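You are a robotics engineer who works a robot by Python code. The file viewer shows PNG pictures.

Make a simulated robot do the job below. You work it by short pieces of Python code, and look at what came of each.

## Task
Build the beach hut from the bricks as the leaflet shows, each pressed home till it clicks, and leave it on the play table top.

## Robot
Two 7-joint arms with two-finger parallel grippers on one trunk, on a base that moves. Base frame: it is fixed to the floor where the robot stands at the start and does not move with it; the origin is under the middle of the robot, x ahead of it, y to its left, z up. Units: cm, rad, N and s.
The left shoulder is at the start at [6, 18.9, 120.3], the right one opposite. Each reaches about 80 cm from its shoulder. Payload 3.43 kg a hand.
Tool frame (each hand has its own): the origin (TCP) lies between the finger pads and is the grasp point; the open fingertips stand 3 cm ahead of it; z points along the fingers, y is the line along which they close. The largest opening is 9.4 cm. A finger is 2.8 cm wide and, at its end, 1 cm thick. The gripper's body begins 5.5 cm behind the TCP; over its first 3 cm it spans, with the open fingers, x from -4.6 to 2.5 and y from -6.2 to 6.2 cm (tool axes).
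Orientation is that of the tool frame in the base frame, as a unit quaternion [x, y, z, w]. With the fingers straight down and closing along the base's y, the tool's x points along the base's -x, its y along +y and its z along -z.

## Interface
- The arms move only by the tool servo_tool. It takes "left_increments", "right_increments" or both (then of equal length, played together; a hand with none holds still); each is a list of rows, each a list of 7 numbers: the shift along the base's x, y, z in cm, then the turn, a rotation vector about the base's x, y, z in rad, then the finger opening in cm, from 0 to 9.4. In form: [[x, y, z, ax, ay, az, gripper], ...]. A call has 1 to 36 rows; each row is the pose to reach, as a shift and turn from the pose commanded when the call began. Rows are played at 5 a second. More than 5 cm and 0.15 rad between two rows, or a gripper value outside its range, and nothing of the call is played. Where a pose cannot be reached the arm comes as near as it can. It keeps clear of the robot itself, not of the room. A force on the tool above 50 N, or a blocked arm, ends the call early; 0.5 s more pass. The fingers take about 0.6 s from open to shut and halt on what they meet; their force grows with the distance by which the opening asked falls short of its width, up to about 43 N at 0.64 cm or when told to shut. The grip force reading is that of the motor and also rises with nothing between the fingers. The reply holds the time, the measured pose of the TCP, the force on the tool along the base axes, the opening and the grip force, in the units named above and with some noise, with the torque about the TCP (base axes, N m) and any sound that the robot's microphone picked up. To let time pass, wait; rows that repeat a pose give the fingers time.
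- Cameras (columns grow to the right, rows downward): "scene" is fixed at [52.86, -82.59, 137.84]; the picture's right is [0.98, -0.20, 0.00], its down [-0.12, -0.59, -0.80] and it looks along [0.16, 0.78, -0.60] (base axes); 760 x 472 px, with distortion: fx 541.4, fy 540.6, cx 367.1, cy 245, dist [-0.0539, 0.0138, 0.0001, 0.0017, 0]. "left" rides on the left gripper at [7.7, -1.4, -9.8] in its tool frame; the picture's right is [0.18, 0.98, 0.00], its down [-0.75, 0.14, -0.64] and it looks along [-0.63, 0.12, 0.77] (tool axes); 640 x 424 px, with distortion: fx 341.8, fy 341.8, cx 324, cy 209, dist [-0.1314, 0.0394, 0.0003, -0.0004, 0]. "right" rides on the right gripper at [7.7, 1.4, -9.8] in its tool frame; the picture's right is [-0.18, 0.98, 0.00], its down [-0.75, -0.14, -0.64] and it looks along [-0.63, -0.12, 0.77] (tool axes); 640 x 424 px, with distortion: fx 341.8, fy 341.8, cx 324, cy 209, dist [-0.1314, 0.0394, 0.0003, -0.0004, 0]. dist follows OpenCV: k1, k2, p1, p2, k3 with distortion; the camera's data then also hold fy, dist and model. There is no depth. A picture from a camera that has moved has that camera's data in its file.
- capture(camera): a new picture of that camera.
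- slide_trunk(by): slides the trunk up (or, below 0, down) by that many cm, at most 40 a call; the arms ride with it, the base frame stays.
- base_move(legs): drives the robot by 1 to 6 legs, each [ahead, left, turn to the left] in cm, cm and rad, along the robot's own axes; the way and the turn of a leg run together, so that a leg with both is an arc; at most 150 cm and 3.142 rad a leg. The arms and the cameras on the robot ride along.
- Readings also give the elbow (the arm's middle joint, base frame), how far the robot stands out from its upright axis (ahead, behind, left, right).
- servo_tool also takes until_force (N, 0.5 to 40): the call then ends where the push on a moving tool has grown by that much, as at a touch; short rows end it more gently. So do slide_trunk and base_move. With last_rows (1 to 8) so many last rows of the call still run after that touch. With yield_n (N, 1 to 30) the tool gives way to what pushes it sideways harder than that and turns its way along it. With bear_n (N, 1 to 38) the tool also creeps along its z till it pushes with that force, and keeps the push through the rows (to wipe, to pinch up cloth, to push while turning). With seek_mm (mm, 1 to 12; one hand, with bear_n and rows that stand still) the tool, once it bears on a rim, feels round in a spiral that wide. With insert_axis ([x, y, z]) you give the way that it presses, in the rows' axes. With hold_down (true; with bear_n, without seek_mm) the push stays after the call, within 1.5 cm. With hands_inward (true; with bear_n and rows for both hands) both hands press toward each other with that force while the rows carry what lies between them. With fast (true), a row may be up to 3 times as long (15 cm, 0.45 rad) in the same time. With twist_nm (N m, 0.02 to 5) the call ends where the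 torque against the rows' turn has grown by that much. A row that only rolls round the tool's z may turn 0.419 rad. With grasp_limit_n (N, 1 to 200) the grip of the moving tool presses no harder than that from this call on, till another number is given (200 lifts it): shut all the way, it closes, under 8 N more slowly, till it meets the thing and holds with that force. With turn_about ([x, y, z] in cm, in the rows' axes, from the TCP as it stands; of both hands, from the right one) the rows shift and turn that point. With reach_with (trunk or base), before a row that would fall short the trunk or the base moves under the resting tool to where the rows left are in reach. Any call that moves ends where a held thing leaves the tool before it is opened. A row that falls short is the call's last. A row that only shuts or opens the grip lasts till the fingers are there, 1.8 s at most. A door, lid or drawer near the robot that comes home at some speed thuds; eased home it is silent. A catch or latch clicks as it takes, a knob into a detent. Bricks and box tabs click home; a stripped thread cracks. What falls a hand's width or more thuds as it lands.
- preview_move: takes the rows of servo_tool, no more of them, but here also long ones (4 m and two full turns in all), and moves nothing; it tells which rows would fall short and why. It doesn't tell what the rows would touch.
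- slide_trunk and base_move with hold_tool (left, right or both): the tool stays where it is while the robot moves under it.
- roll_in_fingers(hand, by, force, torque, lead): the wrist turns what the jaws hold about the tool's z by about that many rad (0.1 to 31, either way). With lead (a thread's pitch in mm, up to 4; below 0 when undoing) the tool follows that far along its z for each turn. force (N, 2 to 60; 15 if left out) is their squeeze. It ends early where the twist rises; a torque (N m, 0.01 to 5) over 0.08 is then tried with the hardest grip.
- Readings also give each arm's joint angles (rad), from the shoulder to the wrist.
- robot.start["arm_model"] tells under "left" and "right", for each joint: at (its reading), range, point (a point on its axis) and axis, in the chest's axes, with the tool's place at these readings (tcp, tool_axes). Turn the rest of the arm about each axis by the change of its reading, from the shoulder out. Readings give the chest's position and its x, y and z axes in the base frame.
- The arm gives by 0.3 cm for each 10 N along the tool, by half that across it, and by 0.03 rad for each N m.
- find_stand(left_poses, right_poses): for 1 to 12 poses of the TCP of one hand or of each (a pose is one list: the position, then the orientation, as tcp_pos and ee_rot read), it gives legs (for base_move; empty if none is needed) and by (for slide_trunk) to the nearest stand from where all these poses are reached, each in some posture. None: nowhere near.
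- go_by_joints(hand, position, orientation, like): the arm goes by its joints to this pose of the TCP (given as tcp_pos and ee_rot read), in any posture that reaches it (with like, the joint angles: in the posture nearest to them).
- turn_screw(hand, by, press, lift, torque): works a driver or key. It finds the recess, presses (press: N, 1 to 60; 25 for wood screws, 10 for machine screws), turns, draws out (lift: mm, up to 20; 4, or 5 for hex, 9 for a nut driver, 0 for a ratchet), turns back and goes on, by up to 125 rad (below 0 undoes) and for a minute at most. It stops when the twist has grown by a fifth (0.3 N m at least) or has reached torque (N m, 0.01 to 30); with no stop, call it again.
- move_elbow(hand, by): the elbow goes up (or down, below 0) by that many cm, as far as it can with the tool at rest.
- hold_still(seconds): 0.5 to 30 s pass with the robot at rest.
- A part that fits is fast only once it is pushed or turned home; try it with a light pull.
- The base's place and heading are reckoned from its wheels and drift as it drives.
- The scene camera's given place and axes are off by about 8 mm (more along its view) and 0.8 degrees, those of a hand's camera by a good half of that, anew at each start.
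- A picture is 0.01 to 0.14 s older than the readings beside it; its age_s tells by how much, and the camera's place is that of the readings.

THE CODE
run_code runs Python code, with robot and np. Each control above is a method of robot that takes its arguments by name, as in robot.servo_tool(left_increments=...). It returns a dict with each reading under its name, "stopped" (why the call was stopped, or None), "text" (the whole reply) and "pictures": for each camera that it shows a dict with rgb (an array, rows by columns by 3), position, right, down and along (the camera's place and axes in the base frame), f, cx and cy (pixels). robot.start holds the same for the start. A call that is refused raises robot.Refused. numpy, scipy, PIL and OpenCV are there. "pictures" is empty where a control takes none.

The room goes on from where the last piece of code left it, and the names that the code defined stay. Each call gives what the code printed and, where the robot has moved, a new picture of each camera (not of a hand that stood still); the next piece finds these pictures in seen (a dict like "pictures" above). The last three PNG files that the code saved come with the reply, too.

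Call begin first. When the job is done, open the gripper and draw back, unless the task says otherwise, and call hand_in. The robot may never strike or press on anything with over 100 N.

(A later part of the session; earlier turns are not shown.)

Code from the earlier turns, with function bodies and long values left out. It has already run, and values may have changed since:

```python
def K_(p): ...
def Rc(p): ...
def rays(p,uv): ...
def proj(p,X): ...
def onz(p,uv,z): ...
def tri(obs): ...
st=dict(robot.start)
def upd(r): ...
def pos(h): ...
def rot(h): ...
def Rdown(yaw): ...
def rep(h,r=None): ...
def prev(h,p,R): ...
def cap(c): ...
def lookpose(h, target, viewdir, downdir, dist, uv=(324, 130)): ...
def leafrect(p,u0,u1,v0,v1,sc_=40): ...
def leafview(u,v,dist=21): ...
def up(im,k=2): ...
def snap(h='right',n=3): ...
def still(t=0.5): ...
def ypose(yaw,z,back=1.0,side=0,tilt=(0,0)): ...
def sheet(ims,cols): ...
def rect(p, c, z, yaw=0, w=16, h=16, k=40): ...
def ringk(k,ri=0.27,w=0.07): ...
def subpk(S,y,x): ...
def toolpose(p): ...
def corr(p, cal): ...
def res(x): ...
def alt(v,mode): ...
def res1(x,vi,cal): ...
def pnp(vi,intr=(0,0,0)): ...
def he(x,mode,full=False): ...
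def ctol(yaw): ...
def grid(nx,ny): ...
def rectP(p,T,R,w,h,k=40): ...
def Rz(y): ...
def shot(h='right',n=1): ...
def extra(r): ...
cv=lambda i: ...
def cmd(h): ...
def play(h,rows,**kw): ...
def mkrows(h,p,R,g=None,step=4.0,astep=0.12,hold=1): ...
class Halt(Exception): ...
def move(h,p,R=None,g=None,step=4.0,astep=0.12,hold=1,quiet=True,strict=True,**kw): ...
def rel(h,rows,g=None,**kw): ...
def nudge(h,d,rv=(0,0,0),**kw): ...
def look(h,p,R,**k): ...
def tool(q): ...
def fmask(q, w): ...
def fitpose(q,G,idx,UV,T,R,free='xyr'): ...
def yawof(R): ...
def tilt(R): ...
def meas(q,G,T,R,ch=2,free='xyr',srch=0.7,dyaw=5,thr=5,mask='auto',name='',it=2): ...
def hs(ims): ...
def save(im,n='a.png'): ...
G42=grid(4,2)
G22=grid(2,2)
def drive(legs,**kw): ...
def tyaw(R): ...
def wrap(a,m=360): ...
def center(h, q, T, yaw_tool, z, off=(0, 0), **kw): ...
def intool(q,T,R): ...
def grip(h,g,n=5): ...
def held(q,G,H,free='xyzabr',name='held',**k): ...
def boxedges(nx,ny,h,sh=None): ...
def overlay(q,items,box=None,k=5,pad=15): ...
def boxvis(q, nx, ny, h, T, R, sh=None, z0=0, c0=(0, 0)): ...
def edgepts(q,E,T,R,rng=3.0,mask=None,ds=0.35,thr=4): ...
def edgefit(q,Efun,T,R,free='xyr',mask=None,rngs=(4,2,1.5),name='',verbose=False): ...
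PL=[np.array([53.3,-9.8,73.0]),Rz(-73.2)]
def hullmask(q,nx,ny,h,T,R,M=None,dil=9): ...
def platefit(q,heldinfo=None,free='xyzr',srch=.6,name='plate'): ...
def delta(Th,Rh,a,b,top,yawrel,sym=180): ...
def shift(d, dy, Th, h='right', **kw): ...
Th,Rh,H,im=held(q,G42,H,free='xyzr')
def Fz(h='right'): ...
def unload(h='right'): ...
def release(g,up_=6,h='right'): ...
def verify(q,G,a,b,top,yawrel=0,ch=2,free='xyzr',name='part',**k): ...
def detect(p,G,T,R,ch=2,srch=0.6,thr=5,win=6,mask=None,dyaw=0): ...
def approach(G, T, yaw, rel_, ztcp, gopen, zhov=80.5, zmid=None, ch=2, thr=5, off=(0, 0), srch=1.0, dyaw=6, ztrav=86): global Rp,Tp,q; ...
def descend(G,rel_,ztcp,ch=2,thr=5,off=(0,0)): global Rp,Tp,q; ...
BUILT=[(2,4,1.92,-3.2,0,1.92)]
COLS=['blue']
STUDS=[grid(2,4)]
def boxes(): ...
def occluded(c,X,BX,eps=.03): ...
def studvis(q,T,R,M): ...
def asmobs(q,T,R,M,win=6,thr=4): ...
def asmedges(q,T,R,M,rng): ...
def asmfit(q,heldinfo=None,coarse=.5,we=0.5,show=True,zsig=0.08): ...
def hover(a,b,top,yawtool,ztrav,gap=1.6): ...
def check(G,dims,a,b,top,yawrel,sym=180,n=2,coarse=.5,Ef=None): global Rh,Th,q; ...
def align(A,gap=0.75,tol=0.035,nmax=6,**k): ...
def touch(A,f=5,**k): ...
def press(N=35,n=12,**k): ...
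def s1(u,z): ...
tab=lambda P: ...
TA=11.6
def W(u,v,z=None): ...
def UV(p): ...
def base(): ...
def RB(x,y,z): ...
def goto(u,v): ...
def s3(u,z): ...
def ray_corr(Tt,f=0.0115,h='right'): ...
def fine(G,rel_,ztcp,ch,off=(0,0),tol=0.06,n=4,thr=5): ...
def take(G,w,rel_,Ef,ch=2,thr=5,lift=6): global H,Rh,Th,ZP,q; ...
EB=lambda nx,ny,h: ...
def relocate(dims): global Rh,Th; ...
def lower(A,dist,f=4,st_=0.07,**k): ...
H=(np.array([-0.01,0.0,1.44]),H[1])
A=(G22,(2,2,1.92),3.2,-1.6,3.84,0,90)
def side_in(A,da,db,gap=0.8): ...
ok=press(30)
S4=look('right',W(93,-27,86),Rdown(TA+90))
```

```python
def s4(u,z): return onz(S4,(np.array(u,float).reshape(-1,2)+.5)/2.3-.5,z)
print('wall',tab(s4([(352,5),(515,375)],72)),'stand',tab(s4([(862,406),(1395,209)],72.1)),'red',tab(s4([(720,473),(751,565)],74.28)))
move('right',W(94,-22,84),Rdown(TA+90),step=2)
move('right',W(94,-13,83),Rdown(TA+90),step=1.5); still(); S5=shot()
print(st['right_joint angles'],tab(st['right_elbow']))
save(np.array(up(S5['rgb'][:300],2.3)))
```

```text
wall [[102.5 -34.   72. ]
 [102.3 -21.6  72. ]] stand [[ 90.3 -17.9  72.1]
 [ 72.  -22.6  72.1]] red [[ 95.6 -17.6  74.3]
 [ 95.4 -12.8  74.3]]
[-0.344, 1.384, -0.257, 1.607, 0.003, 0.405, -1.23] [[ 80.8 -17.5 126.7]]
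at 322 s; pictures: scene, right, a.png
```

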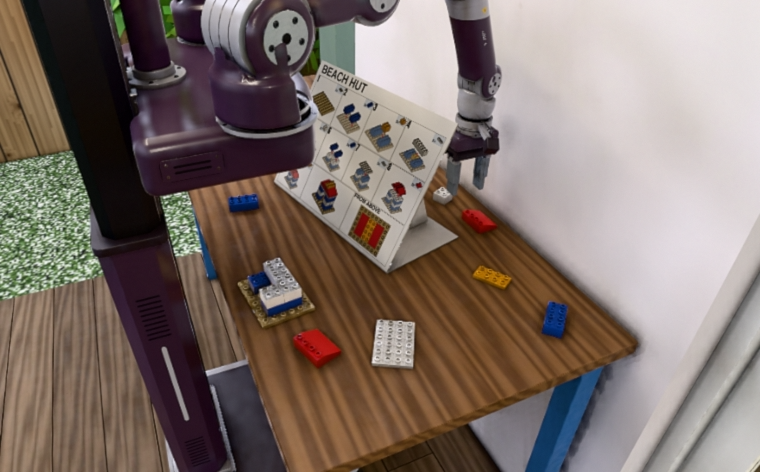

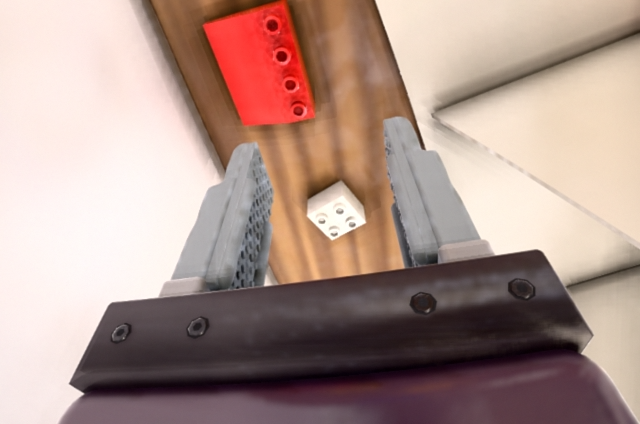

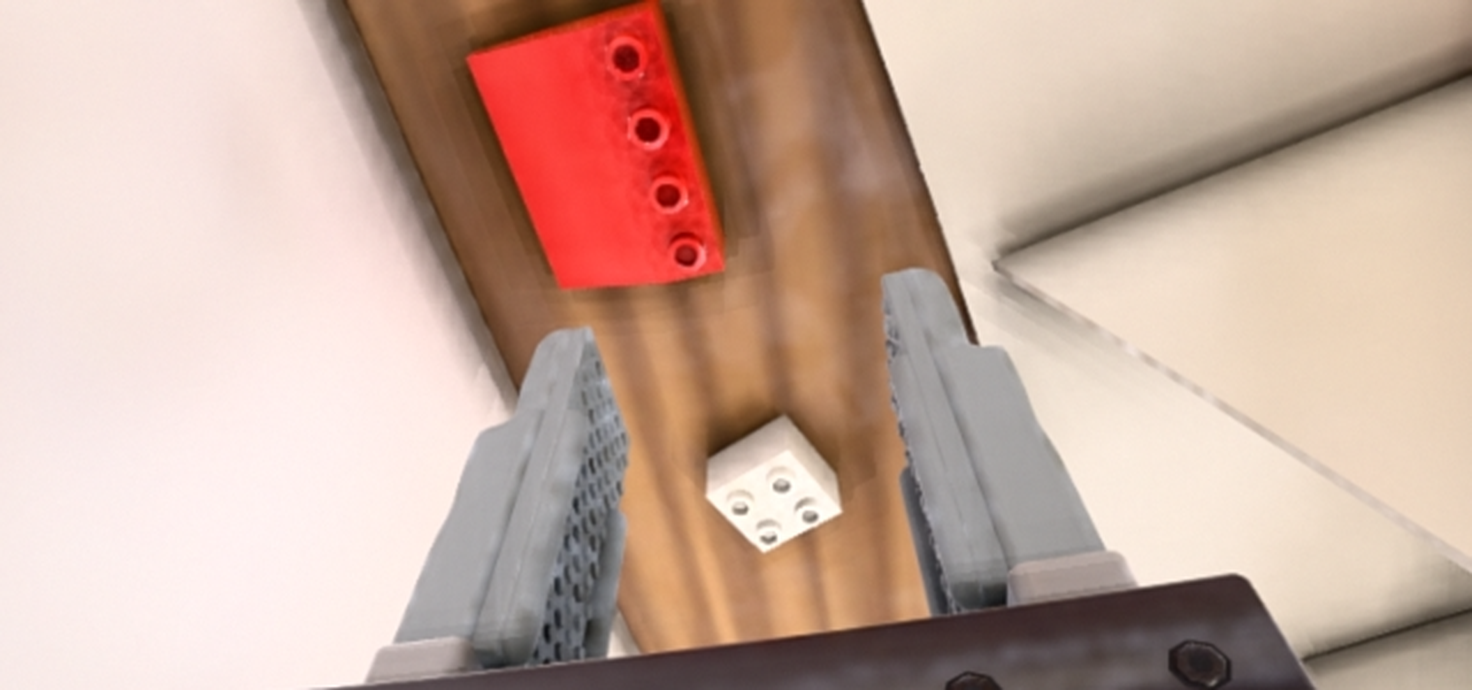

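```python
def s5(u,z): return onz(S5,(np.array(u,float).reshape(-1,2)+.5)/2.3-.5,z)
Y=s5([(740,507),(781,485),(810,515),(768,537)],74.28); yw=np.degrees(np.arctan2(*(Y[2]+Y[3]-Y[1]-Y[0])[1::-1])); print(Y.mean(0),tab(Y.mean(0)),yw)
Tp,Rp,im=meas(S5,G22,Y.mean(0),Rz(yw),name='w22b',srch=.3,thr=3,dyaw=4)
print('wall',tab(s5([(345,5),(515,385)],72)))
HP=np.array([[x,y,-6] for x,y in[(2.5,6.2),(2.5,-6.2),(-4.6,3.5),(-4.6,-3.5),(10.5,4),(10.5,-1.5)]])
print(tab(Rdown(yawof(Rp)).apply(HP)+np.r_[Tp[:2],75.8]))
print('red corners',tab(s5([(468,55),(560,288)],72.5)),tab(s5([(657,0),(724,270)],73.85)),tab(s5([(626,57),(686,253)],74.28)))
```

```text
[93.39276577 15.42476283 74.28      ] [[94.6 -3.7 74.3]] 126.47543028022999
w22b n 4 / 4 T [93.39 15.49 74.28] yaw 126.81 tilt [0. 0.] rms 0.12
wall [[102.2 -19.8  72. ]
 [102.   -8.5  72. ]]
[[ 90.1  -8.5  81.8]
 [101.3  -3.2  81.8]
 [ 89.5  -0.9  81.8]
 [ 95.8   2.1  81.8]
 [ 95.5 -14.8  81.8]
 [100.5 -12.5  81.8]]
red corners [[ 99.6 -18.   72.5]
 [ 99.4 -11.6  72.5]] [[ 94.7 -18.4  73.8]
 [ 94.6 -11.9  73.8]] [[ 95.6 -17.4  74.3]
 [ 95.3 -12.7  74.3]]
at 322 s; pictures: none, as the robot has not moved
```

```python
move('right',W(94,-6,81.5),Rdown(115),step=1.5,astep=.06)
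move('right',np.r_[Tp[:2],80],Rdown(yawof(Rp)),step=1,astep=.05,until_force=6); print(st['right_joint angles'],tab(st['right_elbow']),Fz())
approach(G22,Tp,yawof(Rp),0,75.8,5.0,zhov=80,ztrav=None,srch=.5,dyaw=3,thr=3,off=(-.2,0))
print(st['right_joint angles'],tab(st['right_elbow']),Fz())
```

```text
[-0.517, 1.569, -0.274, 1.272, 0.0, 0.578, -1.499] [[ 79.2 -12.3 121.4]] [ 0.27 -0.2  -0.24]
hover n 4 / 4 T [93.38 15.37 74.28] yaw 126.37 tilt [0. 0.] rms 0.13
mid n 4 / 4 T [93.46 15.36 74.28] yaw 126.12 tilt [0. 0.] rms 0.16
   in tool [-0.3  -0.07  3.86]
[-0.504, 1.62, -0.267, 1.216, 0.003, 0.574, -1.506] [[ 79.4 -12.4 119.7]] [-0.25  0.22  0.21]
at 329 s; pictures: scene, right, a.png
```

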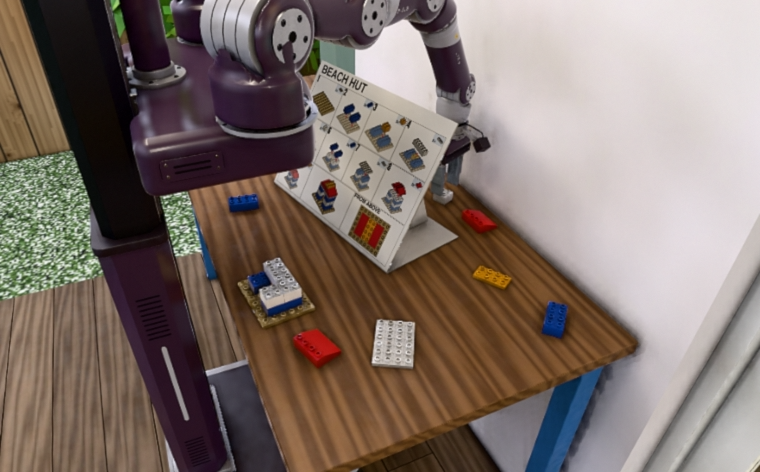

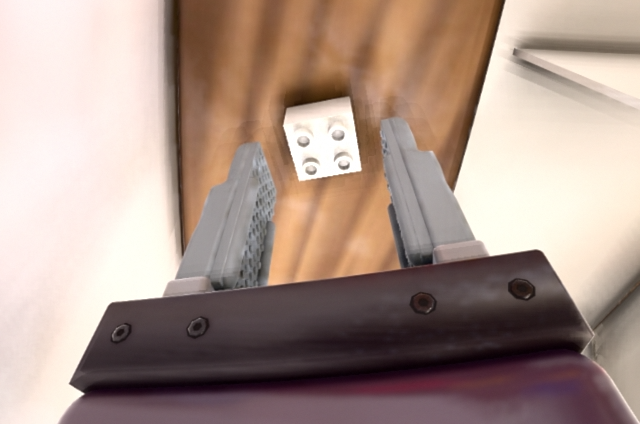

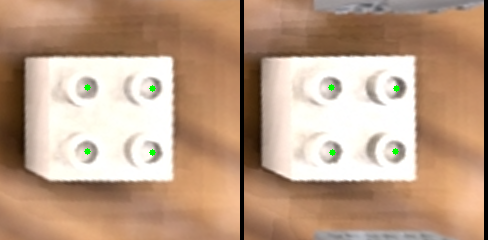

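```python
fine(G22,0,75.75,2,thr=3,tol=.12,off=(-.2,0))
take(G22,3.2,0,EB(2,2,1.92),thr=3)
move('right',W(94,-12,83),Rdown(TA+90),step=1.5,astep=.06)
move('right',W(94,-30,84),Rdown(TA+90),step=2)
move('right',W(78,-37,90),Rdown(TA+90))
goto(12,-4)
q=look('right',[51,-9,87],Rdown(18))
relocate((2,2,1.92))
```

```text
low n 4 / 4 T [93.54 15.51 74.28] yaw 126.13 tilt [0. 0.] rms 0.12
   in tool [-0.13  0.09  1.34] dyaw 0.07
right pos [93.79, 15.42, 75.68] eul [ -0.51  -0.   126.25] F [0.4, 0.9, 0.3] T [0.0, 0.02, -0.01] w 5.0 gf 0.0 stop None
right pos [93.78, 15.43, 75.68] eul [ -0.26  -0.   126.41] F [-0.5, -0.1, 0.1] T [-0.01, -0.01, 0.0] w 3.03 gf 43.0 stop None
    ['time_s: 332.2']
right pos [93.76, 15.31, 81.78] eul [ -0.26  -0.   126.41] F [0.1, 0.5, -0.2] T [-0.02, 0.03, -0.02] w 3.03 gf 43.3 stop None
held(free) n 4 / 4 T [93.56 15.44 80.33] yaw 125.54 tilt [-0.31  0.02] rms 0.47
    in tool [-0.08 -0.01  1.34] [ 0.    0.   -0.78]
held n 3 / 4 T [93.56 15.48 80.28] yaw 126.32 tilt [-0.31  0.01] rms 0.27
    in tool [-0.12 -0.02  1.39] [0. 0. 0.]
   pick z 75.67
xy edges n 38 T [93.53 15.46 80.28] yaw 126.32 tilt [-0.31  0.01] mad 0.21
       [-0.12  0.01  1.39] corr [-0.03  0.03  1.26] [0. 0. 0.]
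xyz edges n 40 T [93.55 15.43 80.35] yaw 126.32 tilt [-0.31  0.01] mad 0.21
       [-0.08  0.01  1.32] corr [0.01 0.03 1.19] [0. 0. 0.]
xyzr edges n 43 T [93.56 15.45 80.33] yaw 125.5 tilt [-0.31  0.02] mad 0.09
       [-0.09 -0.01  1.33] corr [-0.    0.01  1.21] [ 0.    0.   -0.82]
xyzabr edges n 44 T [93.56 15.45 80.34] yaw 125.57 tilt [-0.32  0.18] mad 0.09
       [-0.09 -0.01  1.33] corr [-0.   0.   1.2] [ 0.1   0.14 -0.75]
H [-0.06  0.02  1.29]
[11.67, -1.31, 0.198] ['time_s: 343.1'] None
base uv [11.2 -3.6] 11.3
asm studs 23 edges 141 T [53.33 -9.9  72.98] yaw -72.04 mad 0.14 0.24
asm studs 23 edges 141 T [53.33 -9.9  72.98] yaw -72.04 mad 0.14 0.24
at 347 s; pictures: scene, right, left, b.png, c.png
```

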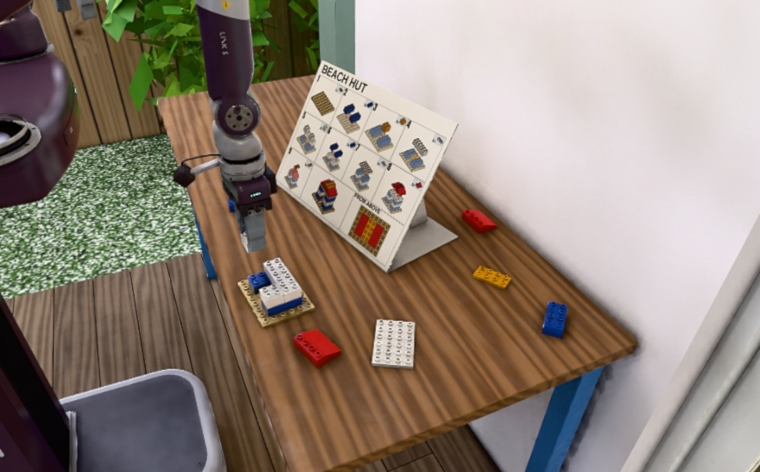

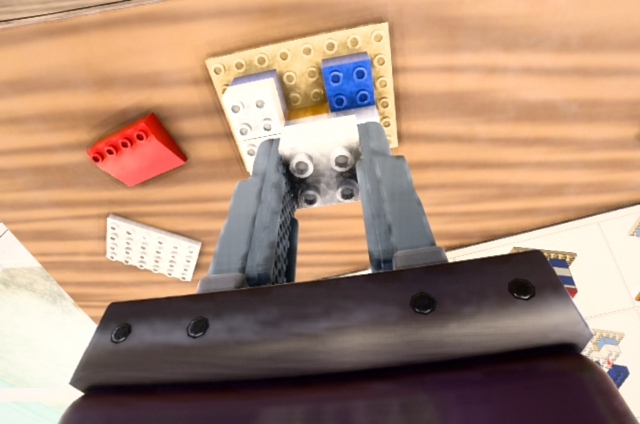

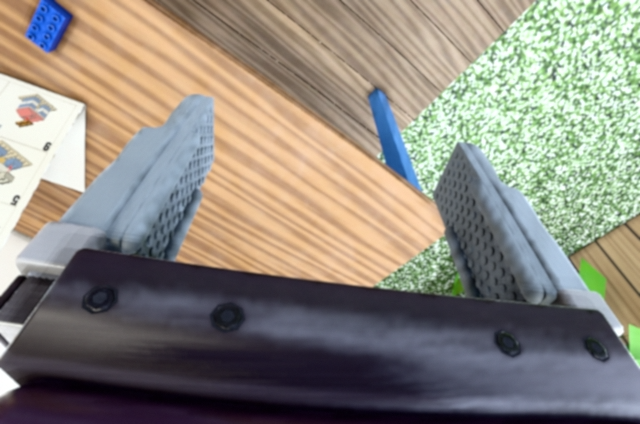

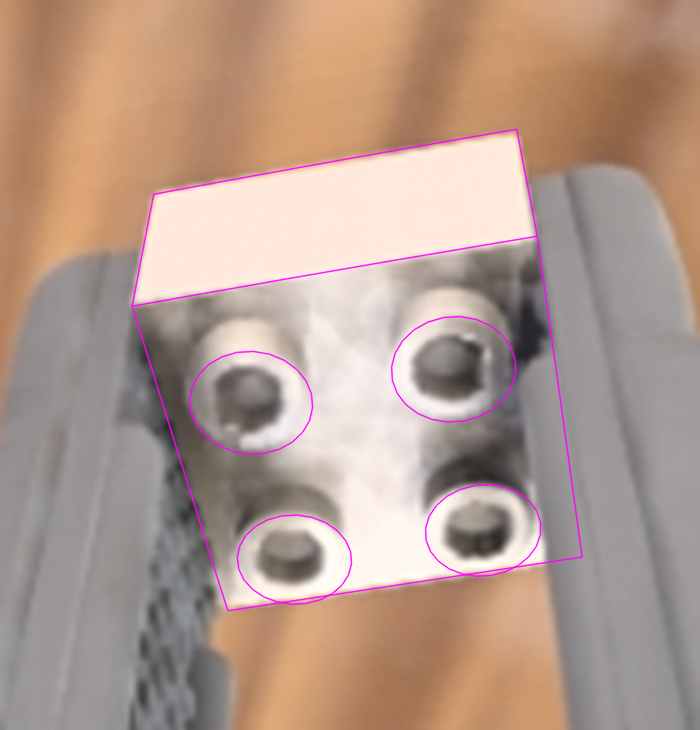

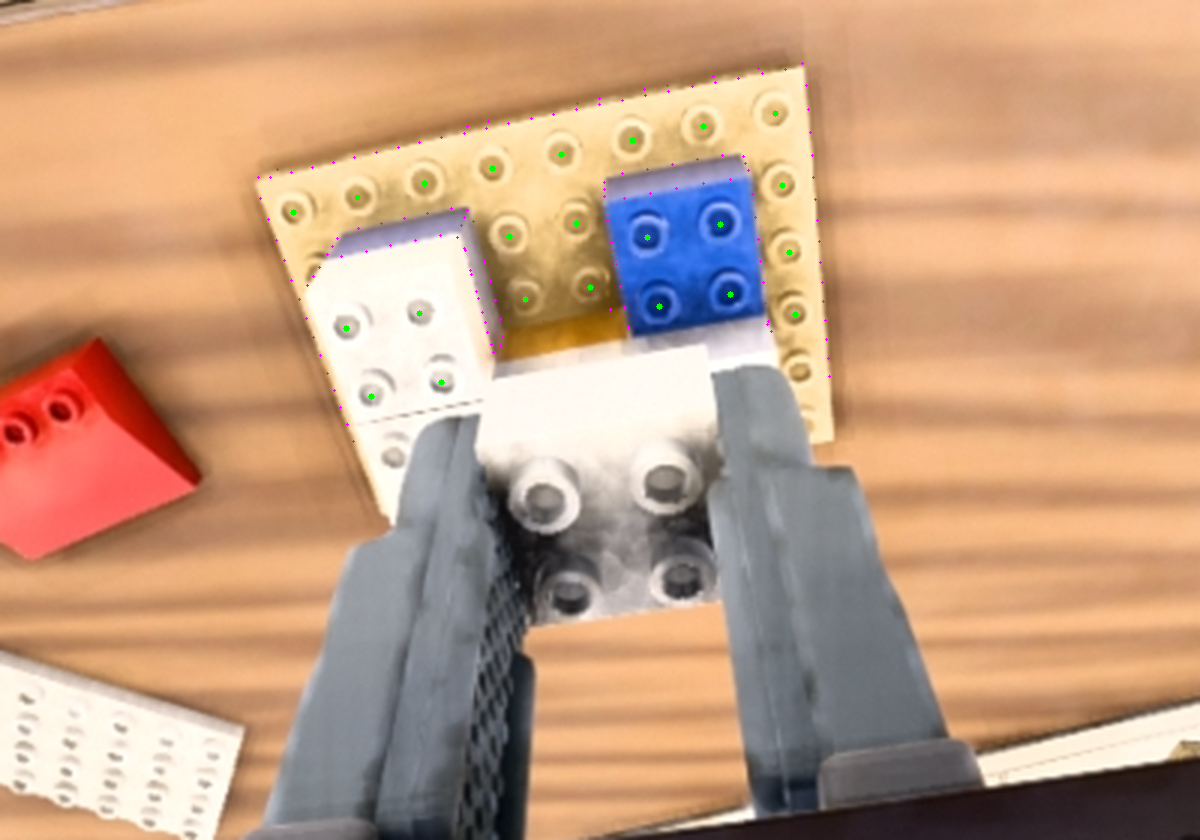

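```python
H=(H[0],Rdown(0.45).inv()); print((Rdown(0)*H[1]).as_euler('xyz',degrees=True))
hover(-3.2,-1.6,3.84,90,86,gap=3.2)
A=(G22,(2,2,1.92),-3.2,-1.6,3.84,0,90)
d,dy=side_in(A,0,-0.25)
d,dy=align(A,gap=0.75,tol=0.05,nmax=4)
d,dy=lower(A,1.2,f=5)
```

```text
[ 0.    0.   -0.45]
held edges n 33 T [50.59 -7.31 79.91] yaw 17.36 tilt [0.31 0.23] mad 0.16
    edge fit minus assumed (tool) [-0.   -0.03  0.  ]
asm studs 15 edges 109 T [53.29 -9.75 72.9 ] yaw -72.26 mad 0.2 0.3
  delta world [ 0.214  0.097 -3.17 ] plate ab [-0.027  0.234] dyaw 0.38
held edges n 38 T [50.6  -7.34 79.96] yaw 17.96 tilt [0.31 0.33] mad 0.16
    edge fit minus assumed (tool) [-0.   -0.03  0.  ]
asm studs 15 edges 113 T [53.25 -9.76 72.92] yaw -72.08 mad 0.2 0.29
  delta world [ 0.159  0.111 -3.201] plate ab [-0.057  0.185] dyaw -0.04
right pos [50.58, -7.25, 78.88] eul [-0.3   0.28 18.42] F [-0.2, -0.9, -0.4] T [0.01, 0.03, -0.01] w 3.02 gf 43.0 stop False
  went 2.49 None
  F [ 0.15  0.01 -0.04] [-0.05, -0.01, 0.03]
held edges n 34 T [50.5  -7.38 77.41] yaw 17.87 tilt [0.38 0.38] mad 0.1
    edge fit minus assumed (tool) [-0.   -0.03  0.  ]
asm studs 16 edges 106 T [53.19 -9.89 72.89] yaw -72.09 mad 0.19 0.37
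  delta world [ 0.186  0.024 -0.682] plate ab [0.035 0.185] dyaw 0.04
held edges n 36 T [50.51 -7.38 77.41] yaw 17.87 tilt [0.38 0.38] mad 0.14
    edge fit minus assumed (tool) [-0.   -0.03  0.  ]
asm studs 16 edges 103 T [53.19 -9.89 72.89] yaw -72.08 mad 0.2 0.35
  delta world [ 0.188  0.023 -0.684] plate ab [0.036 0.186] dyaw 0.05
held edges n 34 T [50.69 -7.35 77.68] yaw 17.95 tilt [0.32 0.39] mad 0.11
    edge fit minus assumed (tool) [ 0.   -0.03  0.  ]
asm studs 16 edges 104 T [53.23 -9.91 73.11] yaw -72.02 mad 0.2 0.32
  delta world [ 0.037 -0.032 -0.734] plate ab [0.042 0.025] dyaw 0.03
right pos [50.82, -7.51, 78.47] eul [-0.17  0.38 18.42] F [-0.5, 0.4, -0.6] T [-0.02, -0.03, 0.01] w 3.02 gf 43.1 stop True
  went 0.43 None
  F [-0.22 -0.05 -0.86] [0.0, 0.01, 0.02]
held edges n 34 T [50.86 -7.24 77.18] yaw 17.95 tilt [0.31 0.36] mad 0.11
    edge fit minus assumed (tool) [ 0.   -0.02  0.  ]
asm studs 18 edges 102 T [53.38 -9.8  73.02] yaw -71.79 mad 0.23 0.34
  delta world [ 0.003 -0.037 -0.317] plate ab [ 0.036 -0.009] dyaw 0.26
at 359 s; pictures: scene, right, a.png
```

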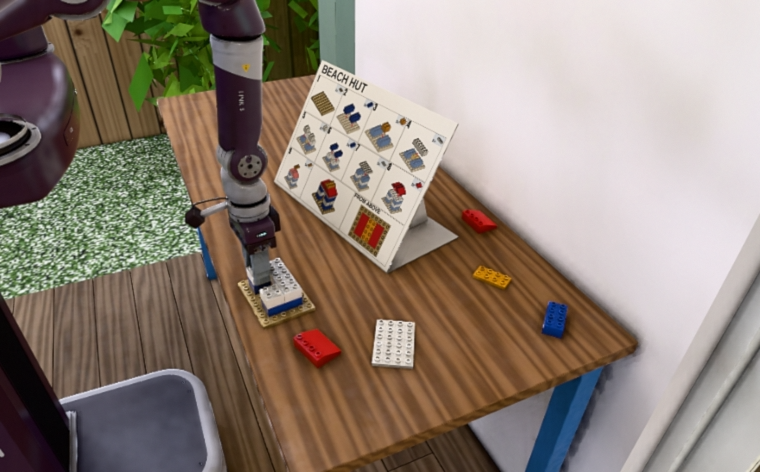

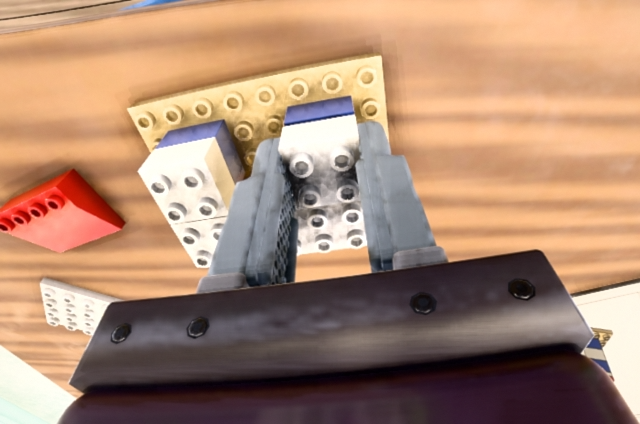

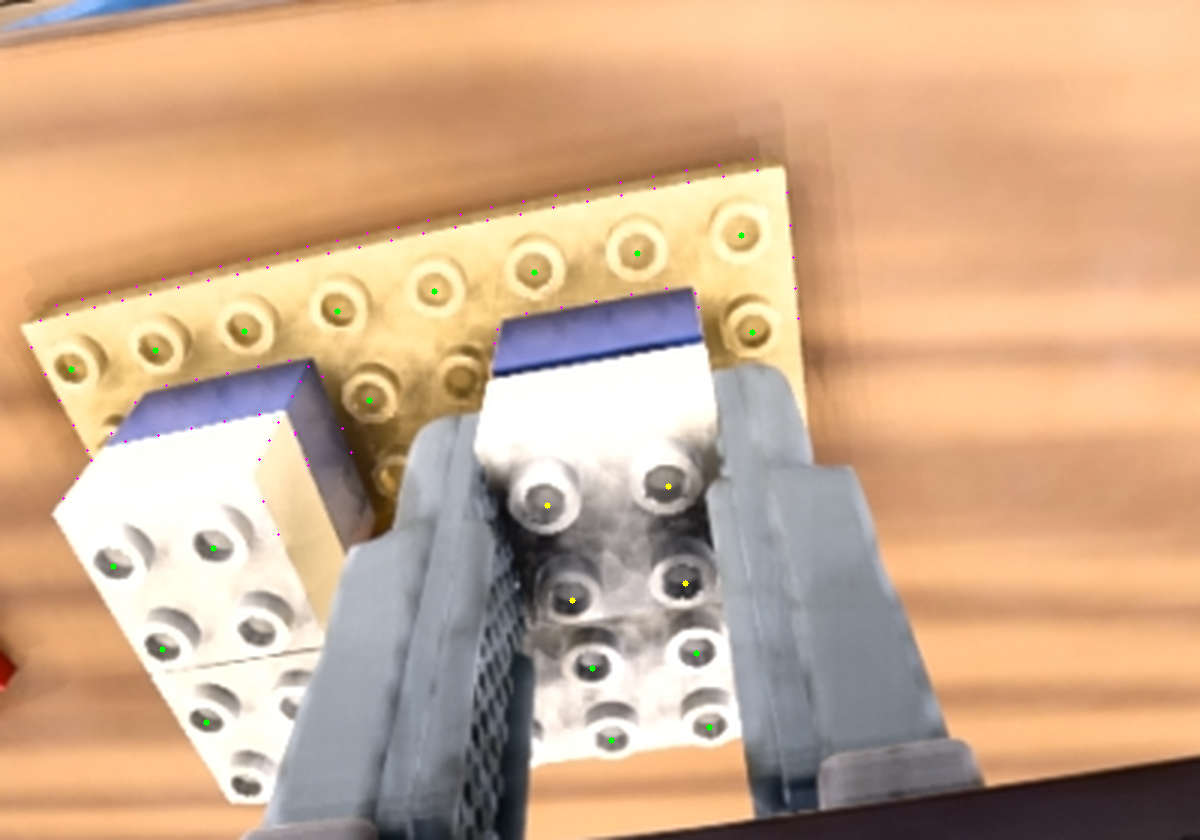

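```python
ok=press(30); still(); d,dy=check(*A)
if ok:
    release(4.2)
    BUILT.append((2,2,1.92,-3.2,-1.6,3.84));COLS.append('white');STUDS.append(grid(2,2))
    q=look('right',[51,-10.5,87],Rdown(18),g=9.4); save(asmfit(q),'c.png')
    approach(G42,[48.8,20.9,74.28],2,90,75.7,8.0,ztrav=87)
```

```text
right pos [50.86, -7.38, 78.12] eul [-0.21  0.15 18.42] F [0.7, -3.4, 30.8] T [-0.01, 0.12, -0.02] w 3.02 gf 42.8 stop None
  PRESS ['time_s: 362.0', 'heard: click'] went 0.35
held edges n 34 T [50.7  -7.22 76.74] yaw 17.99 tilt [0.23 0.31] mad 0.17
    edge fit minus assumed (tool) [-0.01 -0.03  0.  ]
asm studs 17 edges 104 T [53.21 -9.78 72.91] yaw -71.77 mad 0.18 0.38
  delta world [ 0.005 -0.04   0.003] plate ab [ 0.04  -0.008] dyaw 0.25
  unloaded F [1.04 1.   3.79] z 78.1
  released 4.22 ['time_s: 367.2']
right pos [50.62, -7.46, 83.87] eul [-0.19  0.26 18.42] F [0.2, -0.8, 0.5] T [-0.02, 0.01, 0.03] w 4.22 gf 0.0 stop None
    ['time_s: 369.0']
asm studs 33 edges 191 T [ 53.13 -10.11  73.02] yaw -71.72 mad 0.12 0.23
hover n 8 / 8 T [48.43 21.23 74.28] yaw 2.43 tilt [0. 0.] rms 0.19
mid n 8 / 8 T [48.47 21.38 74.28] yaw 2.36 tilt [0. 0.] rms 0.2
   in tool [-0.19 -0.08  3.85]
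at 377 s; pictures: scene, right, c.png, a.png
```

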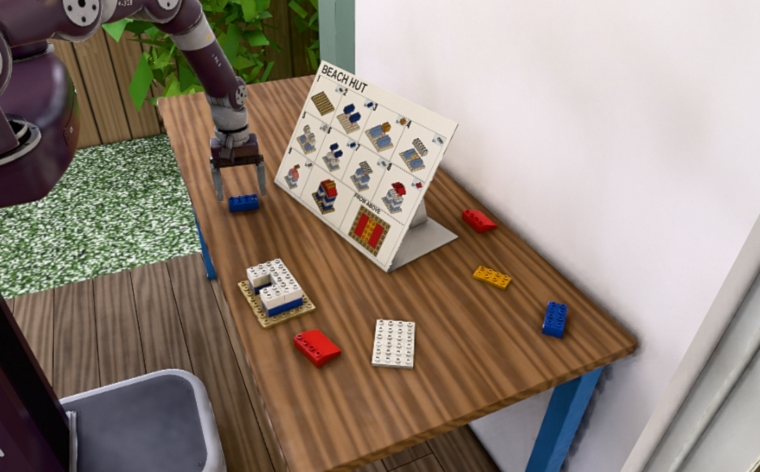

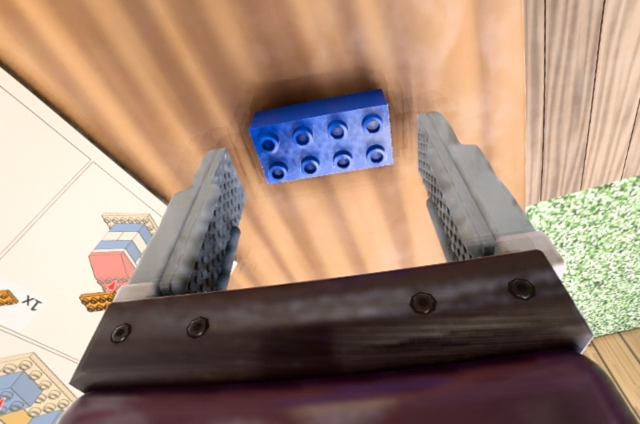

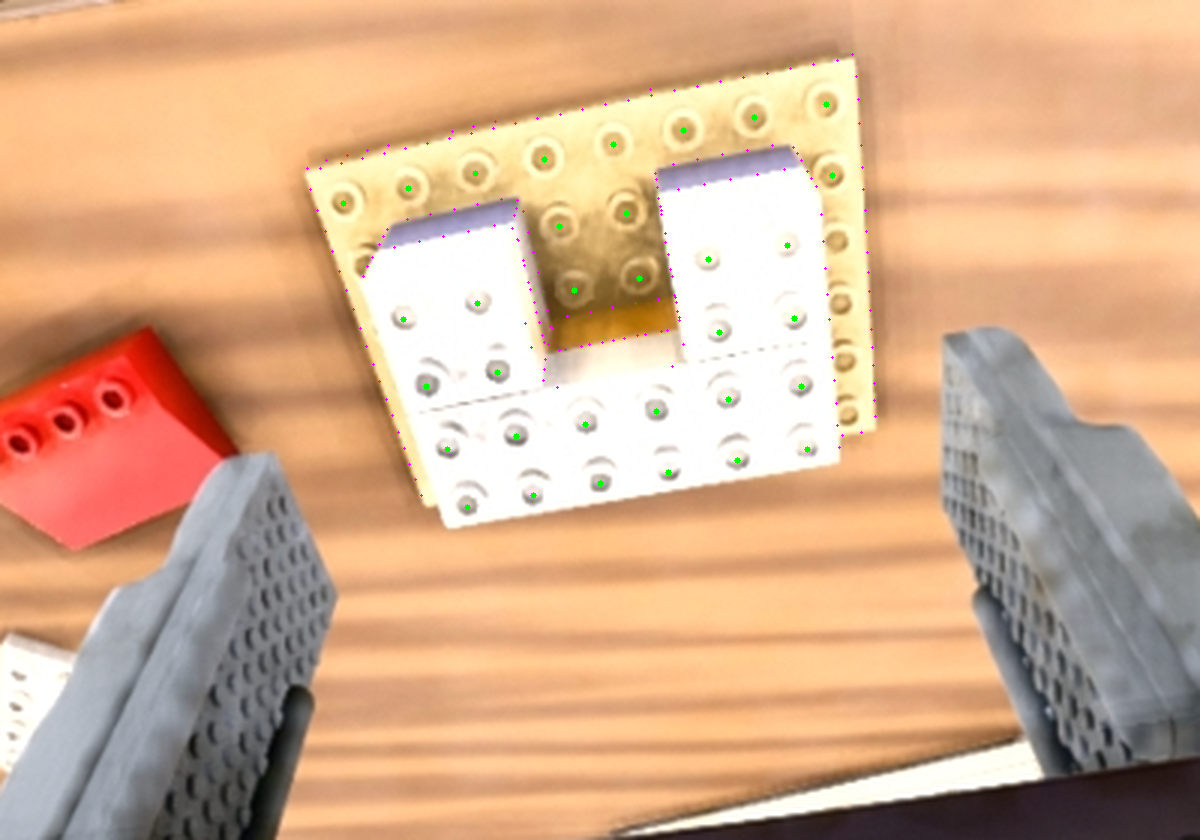

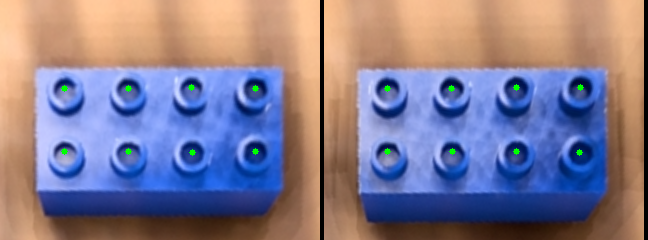

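```python
fine(G42,90,75.75,2,tol=.15)
take(G42,6.4,90,EB(4,2,1.92))
hover(-3.2,0,5.76,180,88,gap=1.8)
A=(G42,(4,2,1.92),-3.2,0,5.76,90)
d,dy=align(A,gap=0.75,tol=0.05,nmax=5)
```

```text
low n 8 / 8 T [48.62 21.3  74.28] yaw 2.46 tilt [0. 0.] rms 0.26
   in tool [0.03 0.19 1.41] dyaw -0.03
right pos [48.98, 21.43, 75.58] eul [-8.000e-02  8.000e-02  9.243e+01] F [0.1, 0.6, -0.2] T [0.02, -0.01, -0.01] w 8.0 gf 0.0 stop None
right pos [48.97, 21.43, 75.6] eul [8.000e-02 8.000e-02 9.243e+01] F [-0.3, -0.1, 0.6] T [0.0, 0.01, 0.04] w 6.23 gf 43.0 stop None
    ['time_s: 380.9']
right pos [48.91, 21.29, 81.58] eul [8.000e-02 8.000e-02 9.243e+01] F [-0.4, 0.1, -0.4] T [0.01, -0.01, 0.01] w 6.23 gf 42.8 stop None
held(free) n 8 / 8 T [48.74 21.28 80.05] yaw 1.79 tilt [0.13 0.15] rms 0.3
    in tool [ 0.08 -0.01  1.43] [  0.     0.   -90.47]
held n 7 / 8 T [48.74 21.25 80.11] yaw 2.26 tilt [0.13 0.15] rms 0.34
    in tool [ 0.11 -0.    1.37] [  0.   0. -90.]
   pick z 75.65
xy edges n 73 T [48.74 21.26 80.11] yaw 2.26 tilt [0.13 0.15] mad 0.38
       [ 0.1  -0.01  1.37] corr [0.19 0.01 1.24] [  0.   0. -90.]
xyz edges n 72 T [48.76 21.32 79.97] yaw 2.26 tilt [0.13 0.15] mad 0.3
       [ 0.04 -0.03  1.51] corr [ 0.13 -0.02  1.38] [  0.   0. -90.]
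xyzr edges n 71 T [48.76 21.33 79.96] yaw 1.89 tilt [0.13 0.15] mad 0.22
       [ 0.03 -0.03  1.52] corr [ 0.12 -0.01  1.39] [  0.     0.   -90.37]
xyzabr edges n 73 T [48.74 21.34 79.95] yaw 1.56 tilt [-0.47  0.32] mad 0.2
       [ 0.03 -0.01  1.52] corr [0.11 0.   1.39] [ -0.19  -0.59 -90.7 ]
H [ 0.12 -0.01  1.37]
held edges n 73 T [52.13 -7.12 80.62] yaw 18.14 tilt [-0.    0.01] mad 0.33
    edge fit minus assumed (tool) [-0.01 -0.   -0.  ]
asm studs 11 edges 73 T [ 53.25 -10.09  72.96] yaw -72.35 mad 0.29 0.19
  delta world [ 0.146  0.098 -1.9  ] plate ab [-0.05   0.169] dyaw -0.49
held edges n 72 T [52.31 -7.01 79.56] yaw 17.62 tilt [0.2  0.15] mad 0.42
    edge fit minus assumed (tool) [-0.01 -0.01 -0.  ]
asm studs 12 edges 73 T [ 53.15 -10.11  72.96] yaw -72.3 mad 0.27 0.28
  delta world [-0.122 -0.036 -0.837] plate ab [-0.003 -0.127] dyaw 0.07
held edges n 73 T [52.24 -6.97 79.47] yaw 17.64 tilt [0.06 0.14] mad 0.38
    edge fit minus assumed (tool) [-0.01 -0.01 -0.  ]
asm studs 12 edges 69 T [ 53.2  -10.05  72.93] yaw -72.3 mad 0.22 0.22
  delta world [-0.007 -0.022 -0.776] plate ab [ 0.019 -0.014] dyaw 0.06
at 391 s; pictures: scene, right, b.png, a.png
```

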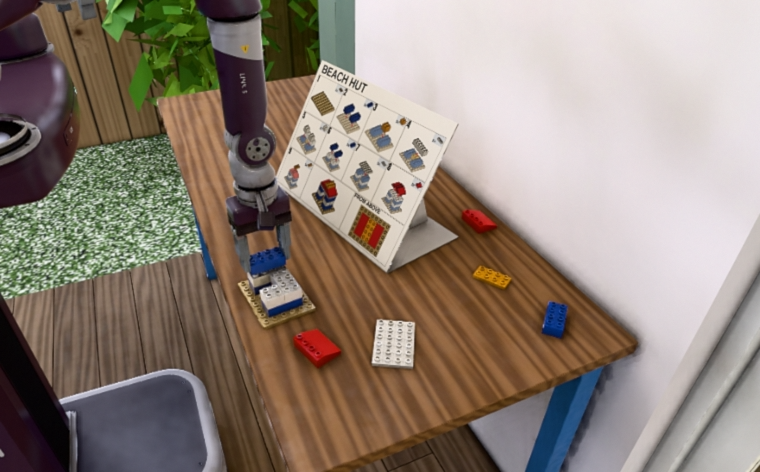

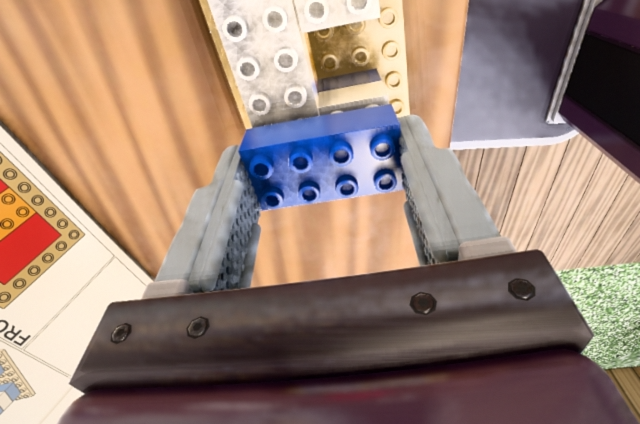

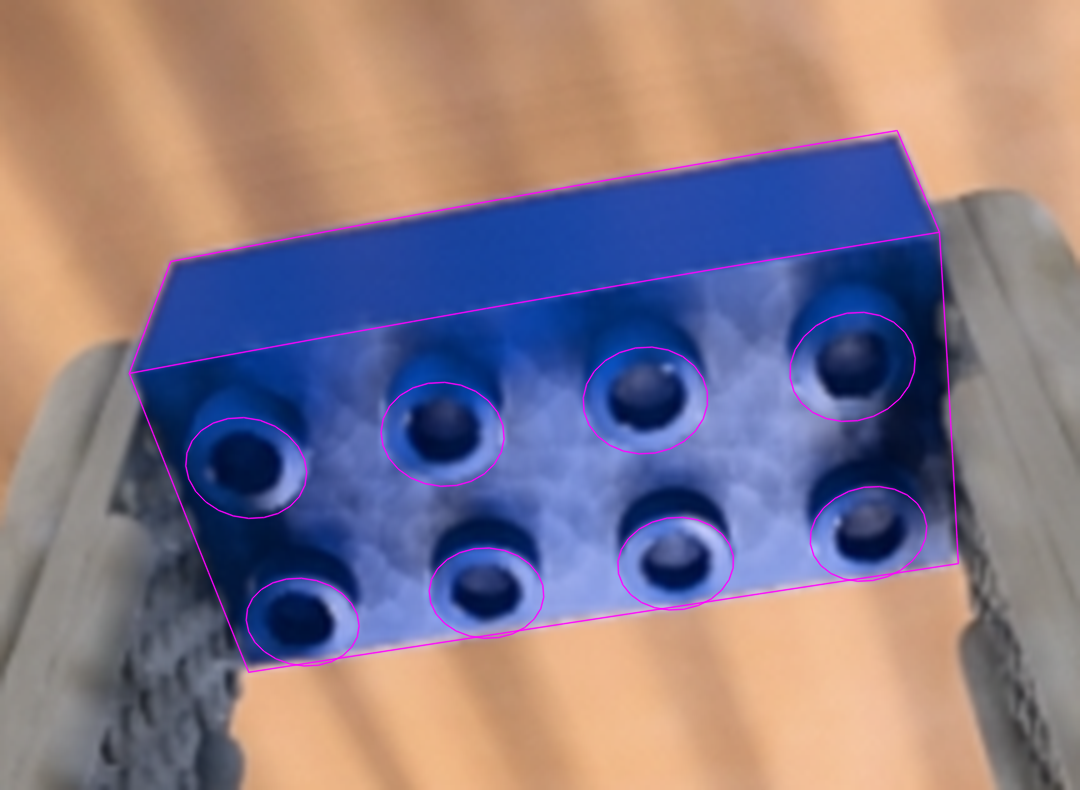

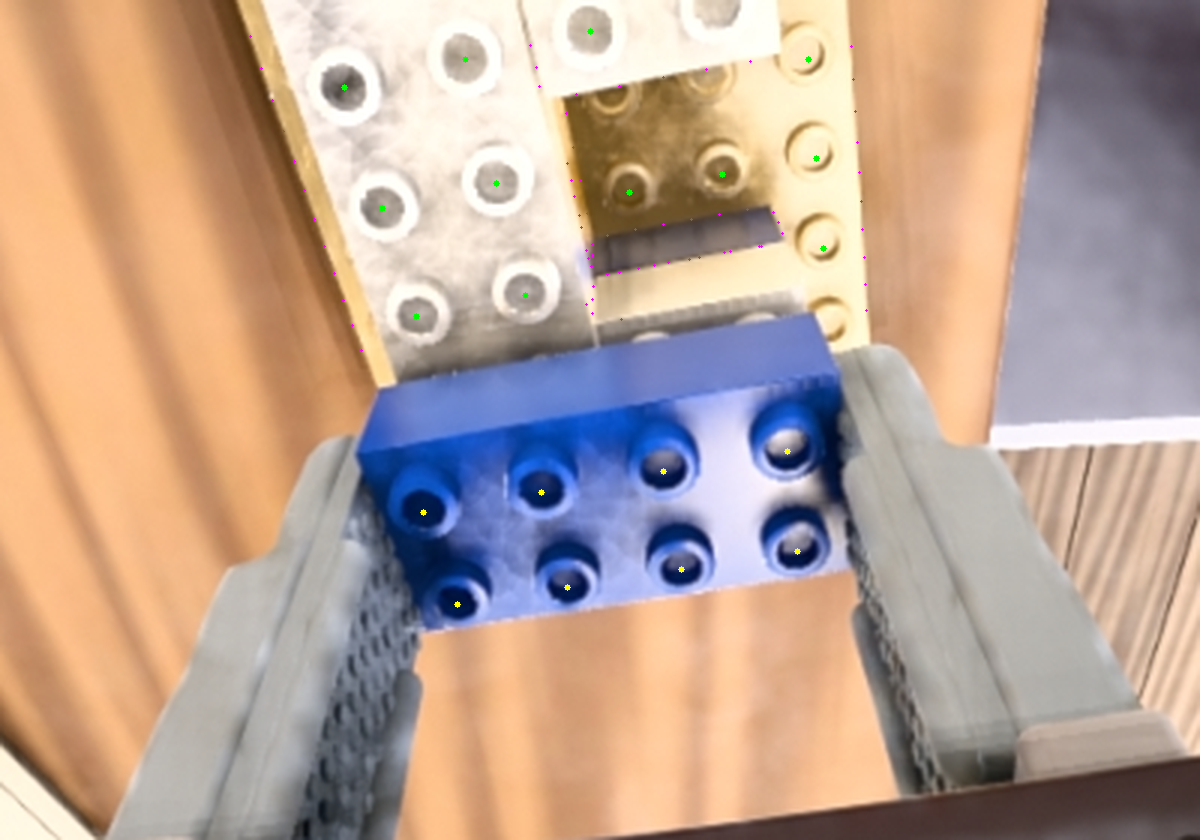

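```python
d,dy=lower(A,1.2,f=5); ok=False
if np.linalg.norm(d[:2])<0.13:
    ok=press(36); still(); d,dy=check(*A)
if ok:
    release(7.6)
    BUILT.append((2,4,1.92,-3.2,0,5.76));COLS.append('blue');STUDS.append(grid(2,4))
    q=look('right',[53.2,-11,89],Rdown(108),g=9.4); save(asmfit(q),'c.png')
```

```text
right pos [52.25, -6.88, 80.37] eul [2.5000e-01 4.0000e-02 1.0773e+02] F [-0.4, 1.0, -0.6] T [0.03, -0.01, -0.01] w 6.23 gf 43.6 stop True
  went 0.64 None
  F [-0.33  0.29 -0.94] [0.04, 0.01, -0.02]
held edges n 67 T [52.06 -6.96 78.94] yaw 17.61 tilt [ 0.14 -0.01] mad 0.37
    edge fit minus assumed (tool) [-0.01 -0.01 -0.  ]
asm studs 12 edges 64 T [ 52.99 -10.06  72.93] yaw -73.3 mad 0.31 0.22
  delta world [ 0.014 -0.02  -0.253] plate ab [0.023 0.008] dyaw -0.91
right pos [52.29, -6.85, 80.17] eul [-7.0000e-02  9.0000e-02  1.0757e+02] F [0.4, -4.4, 35.3] T [-0.26, 0.05, 0.01] w 6.23 gf 42.7 stop None
  PRESS ['time_s: 396.9', 'heard: click'] went 0.2
held edges n 72 T [52.24 -7.08 78.69] yaw 17.66 tilt [-0.07  0.17] mad 0.34
    edge fit minus assumed (tool) [-0.02  0.   -0.  ]
asm studs 12 edges 64 T [ 53.2  -10.19  73.  ] yaw -73.11 mad 0.21 0.18
  delta world [ 0.018 -0.03   0.065] plate ab [0.034 0.008] dyaw -0.77
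  unloaded F [ 0.23 -0.19 -0.78] z 80.23
  released 7.64 ['time_s: 402.1']
right pos [52.17, -6.75, 86.28] eul [9.0000e-02 7.0000e-02 1.0766e+02] F [-0.2, 0.9, 0.0] T [-0.01, -0.02, -0.01] w 7.64 gf 0.1 stop None
    ['time_s: 403.7']
asm studs 29 edges 178 T [ 53.21 -10.04  72.92] yaw -72.78 mad 0.21 0.23
at 405 s; pictures: scene, right, a.png, c.png
```

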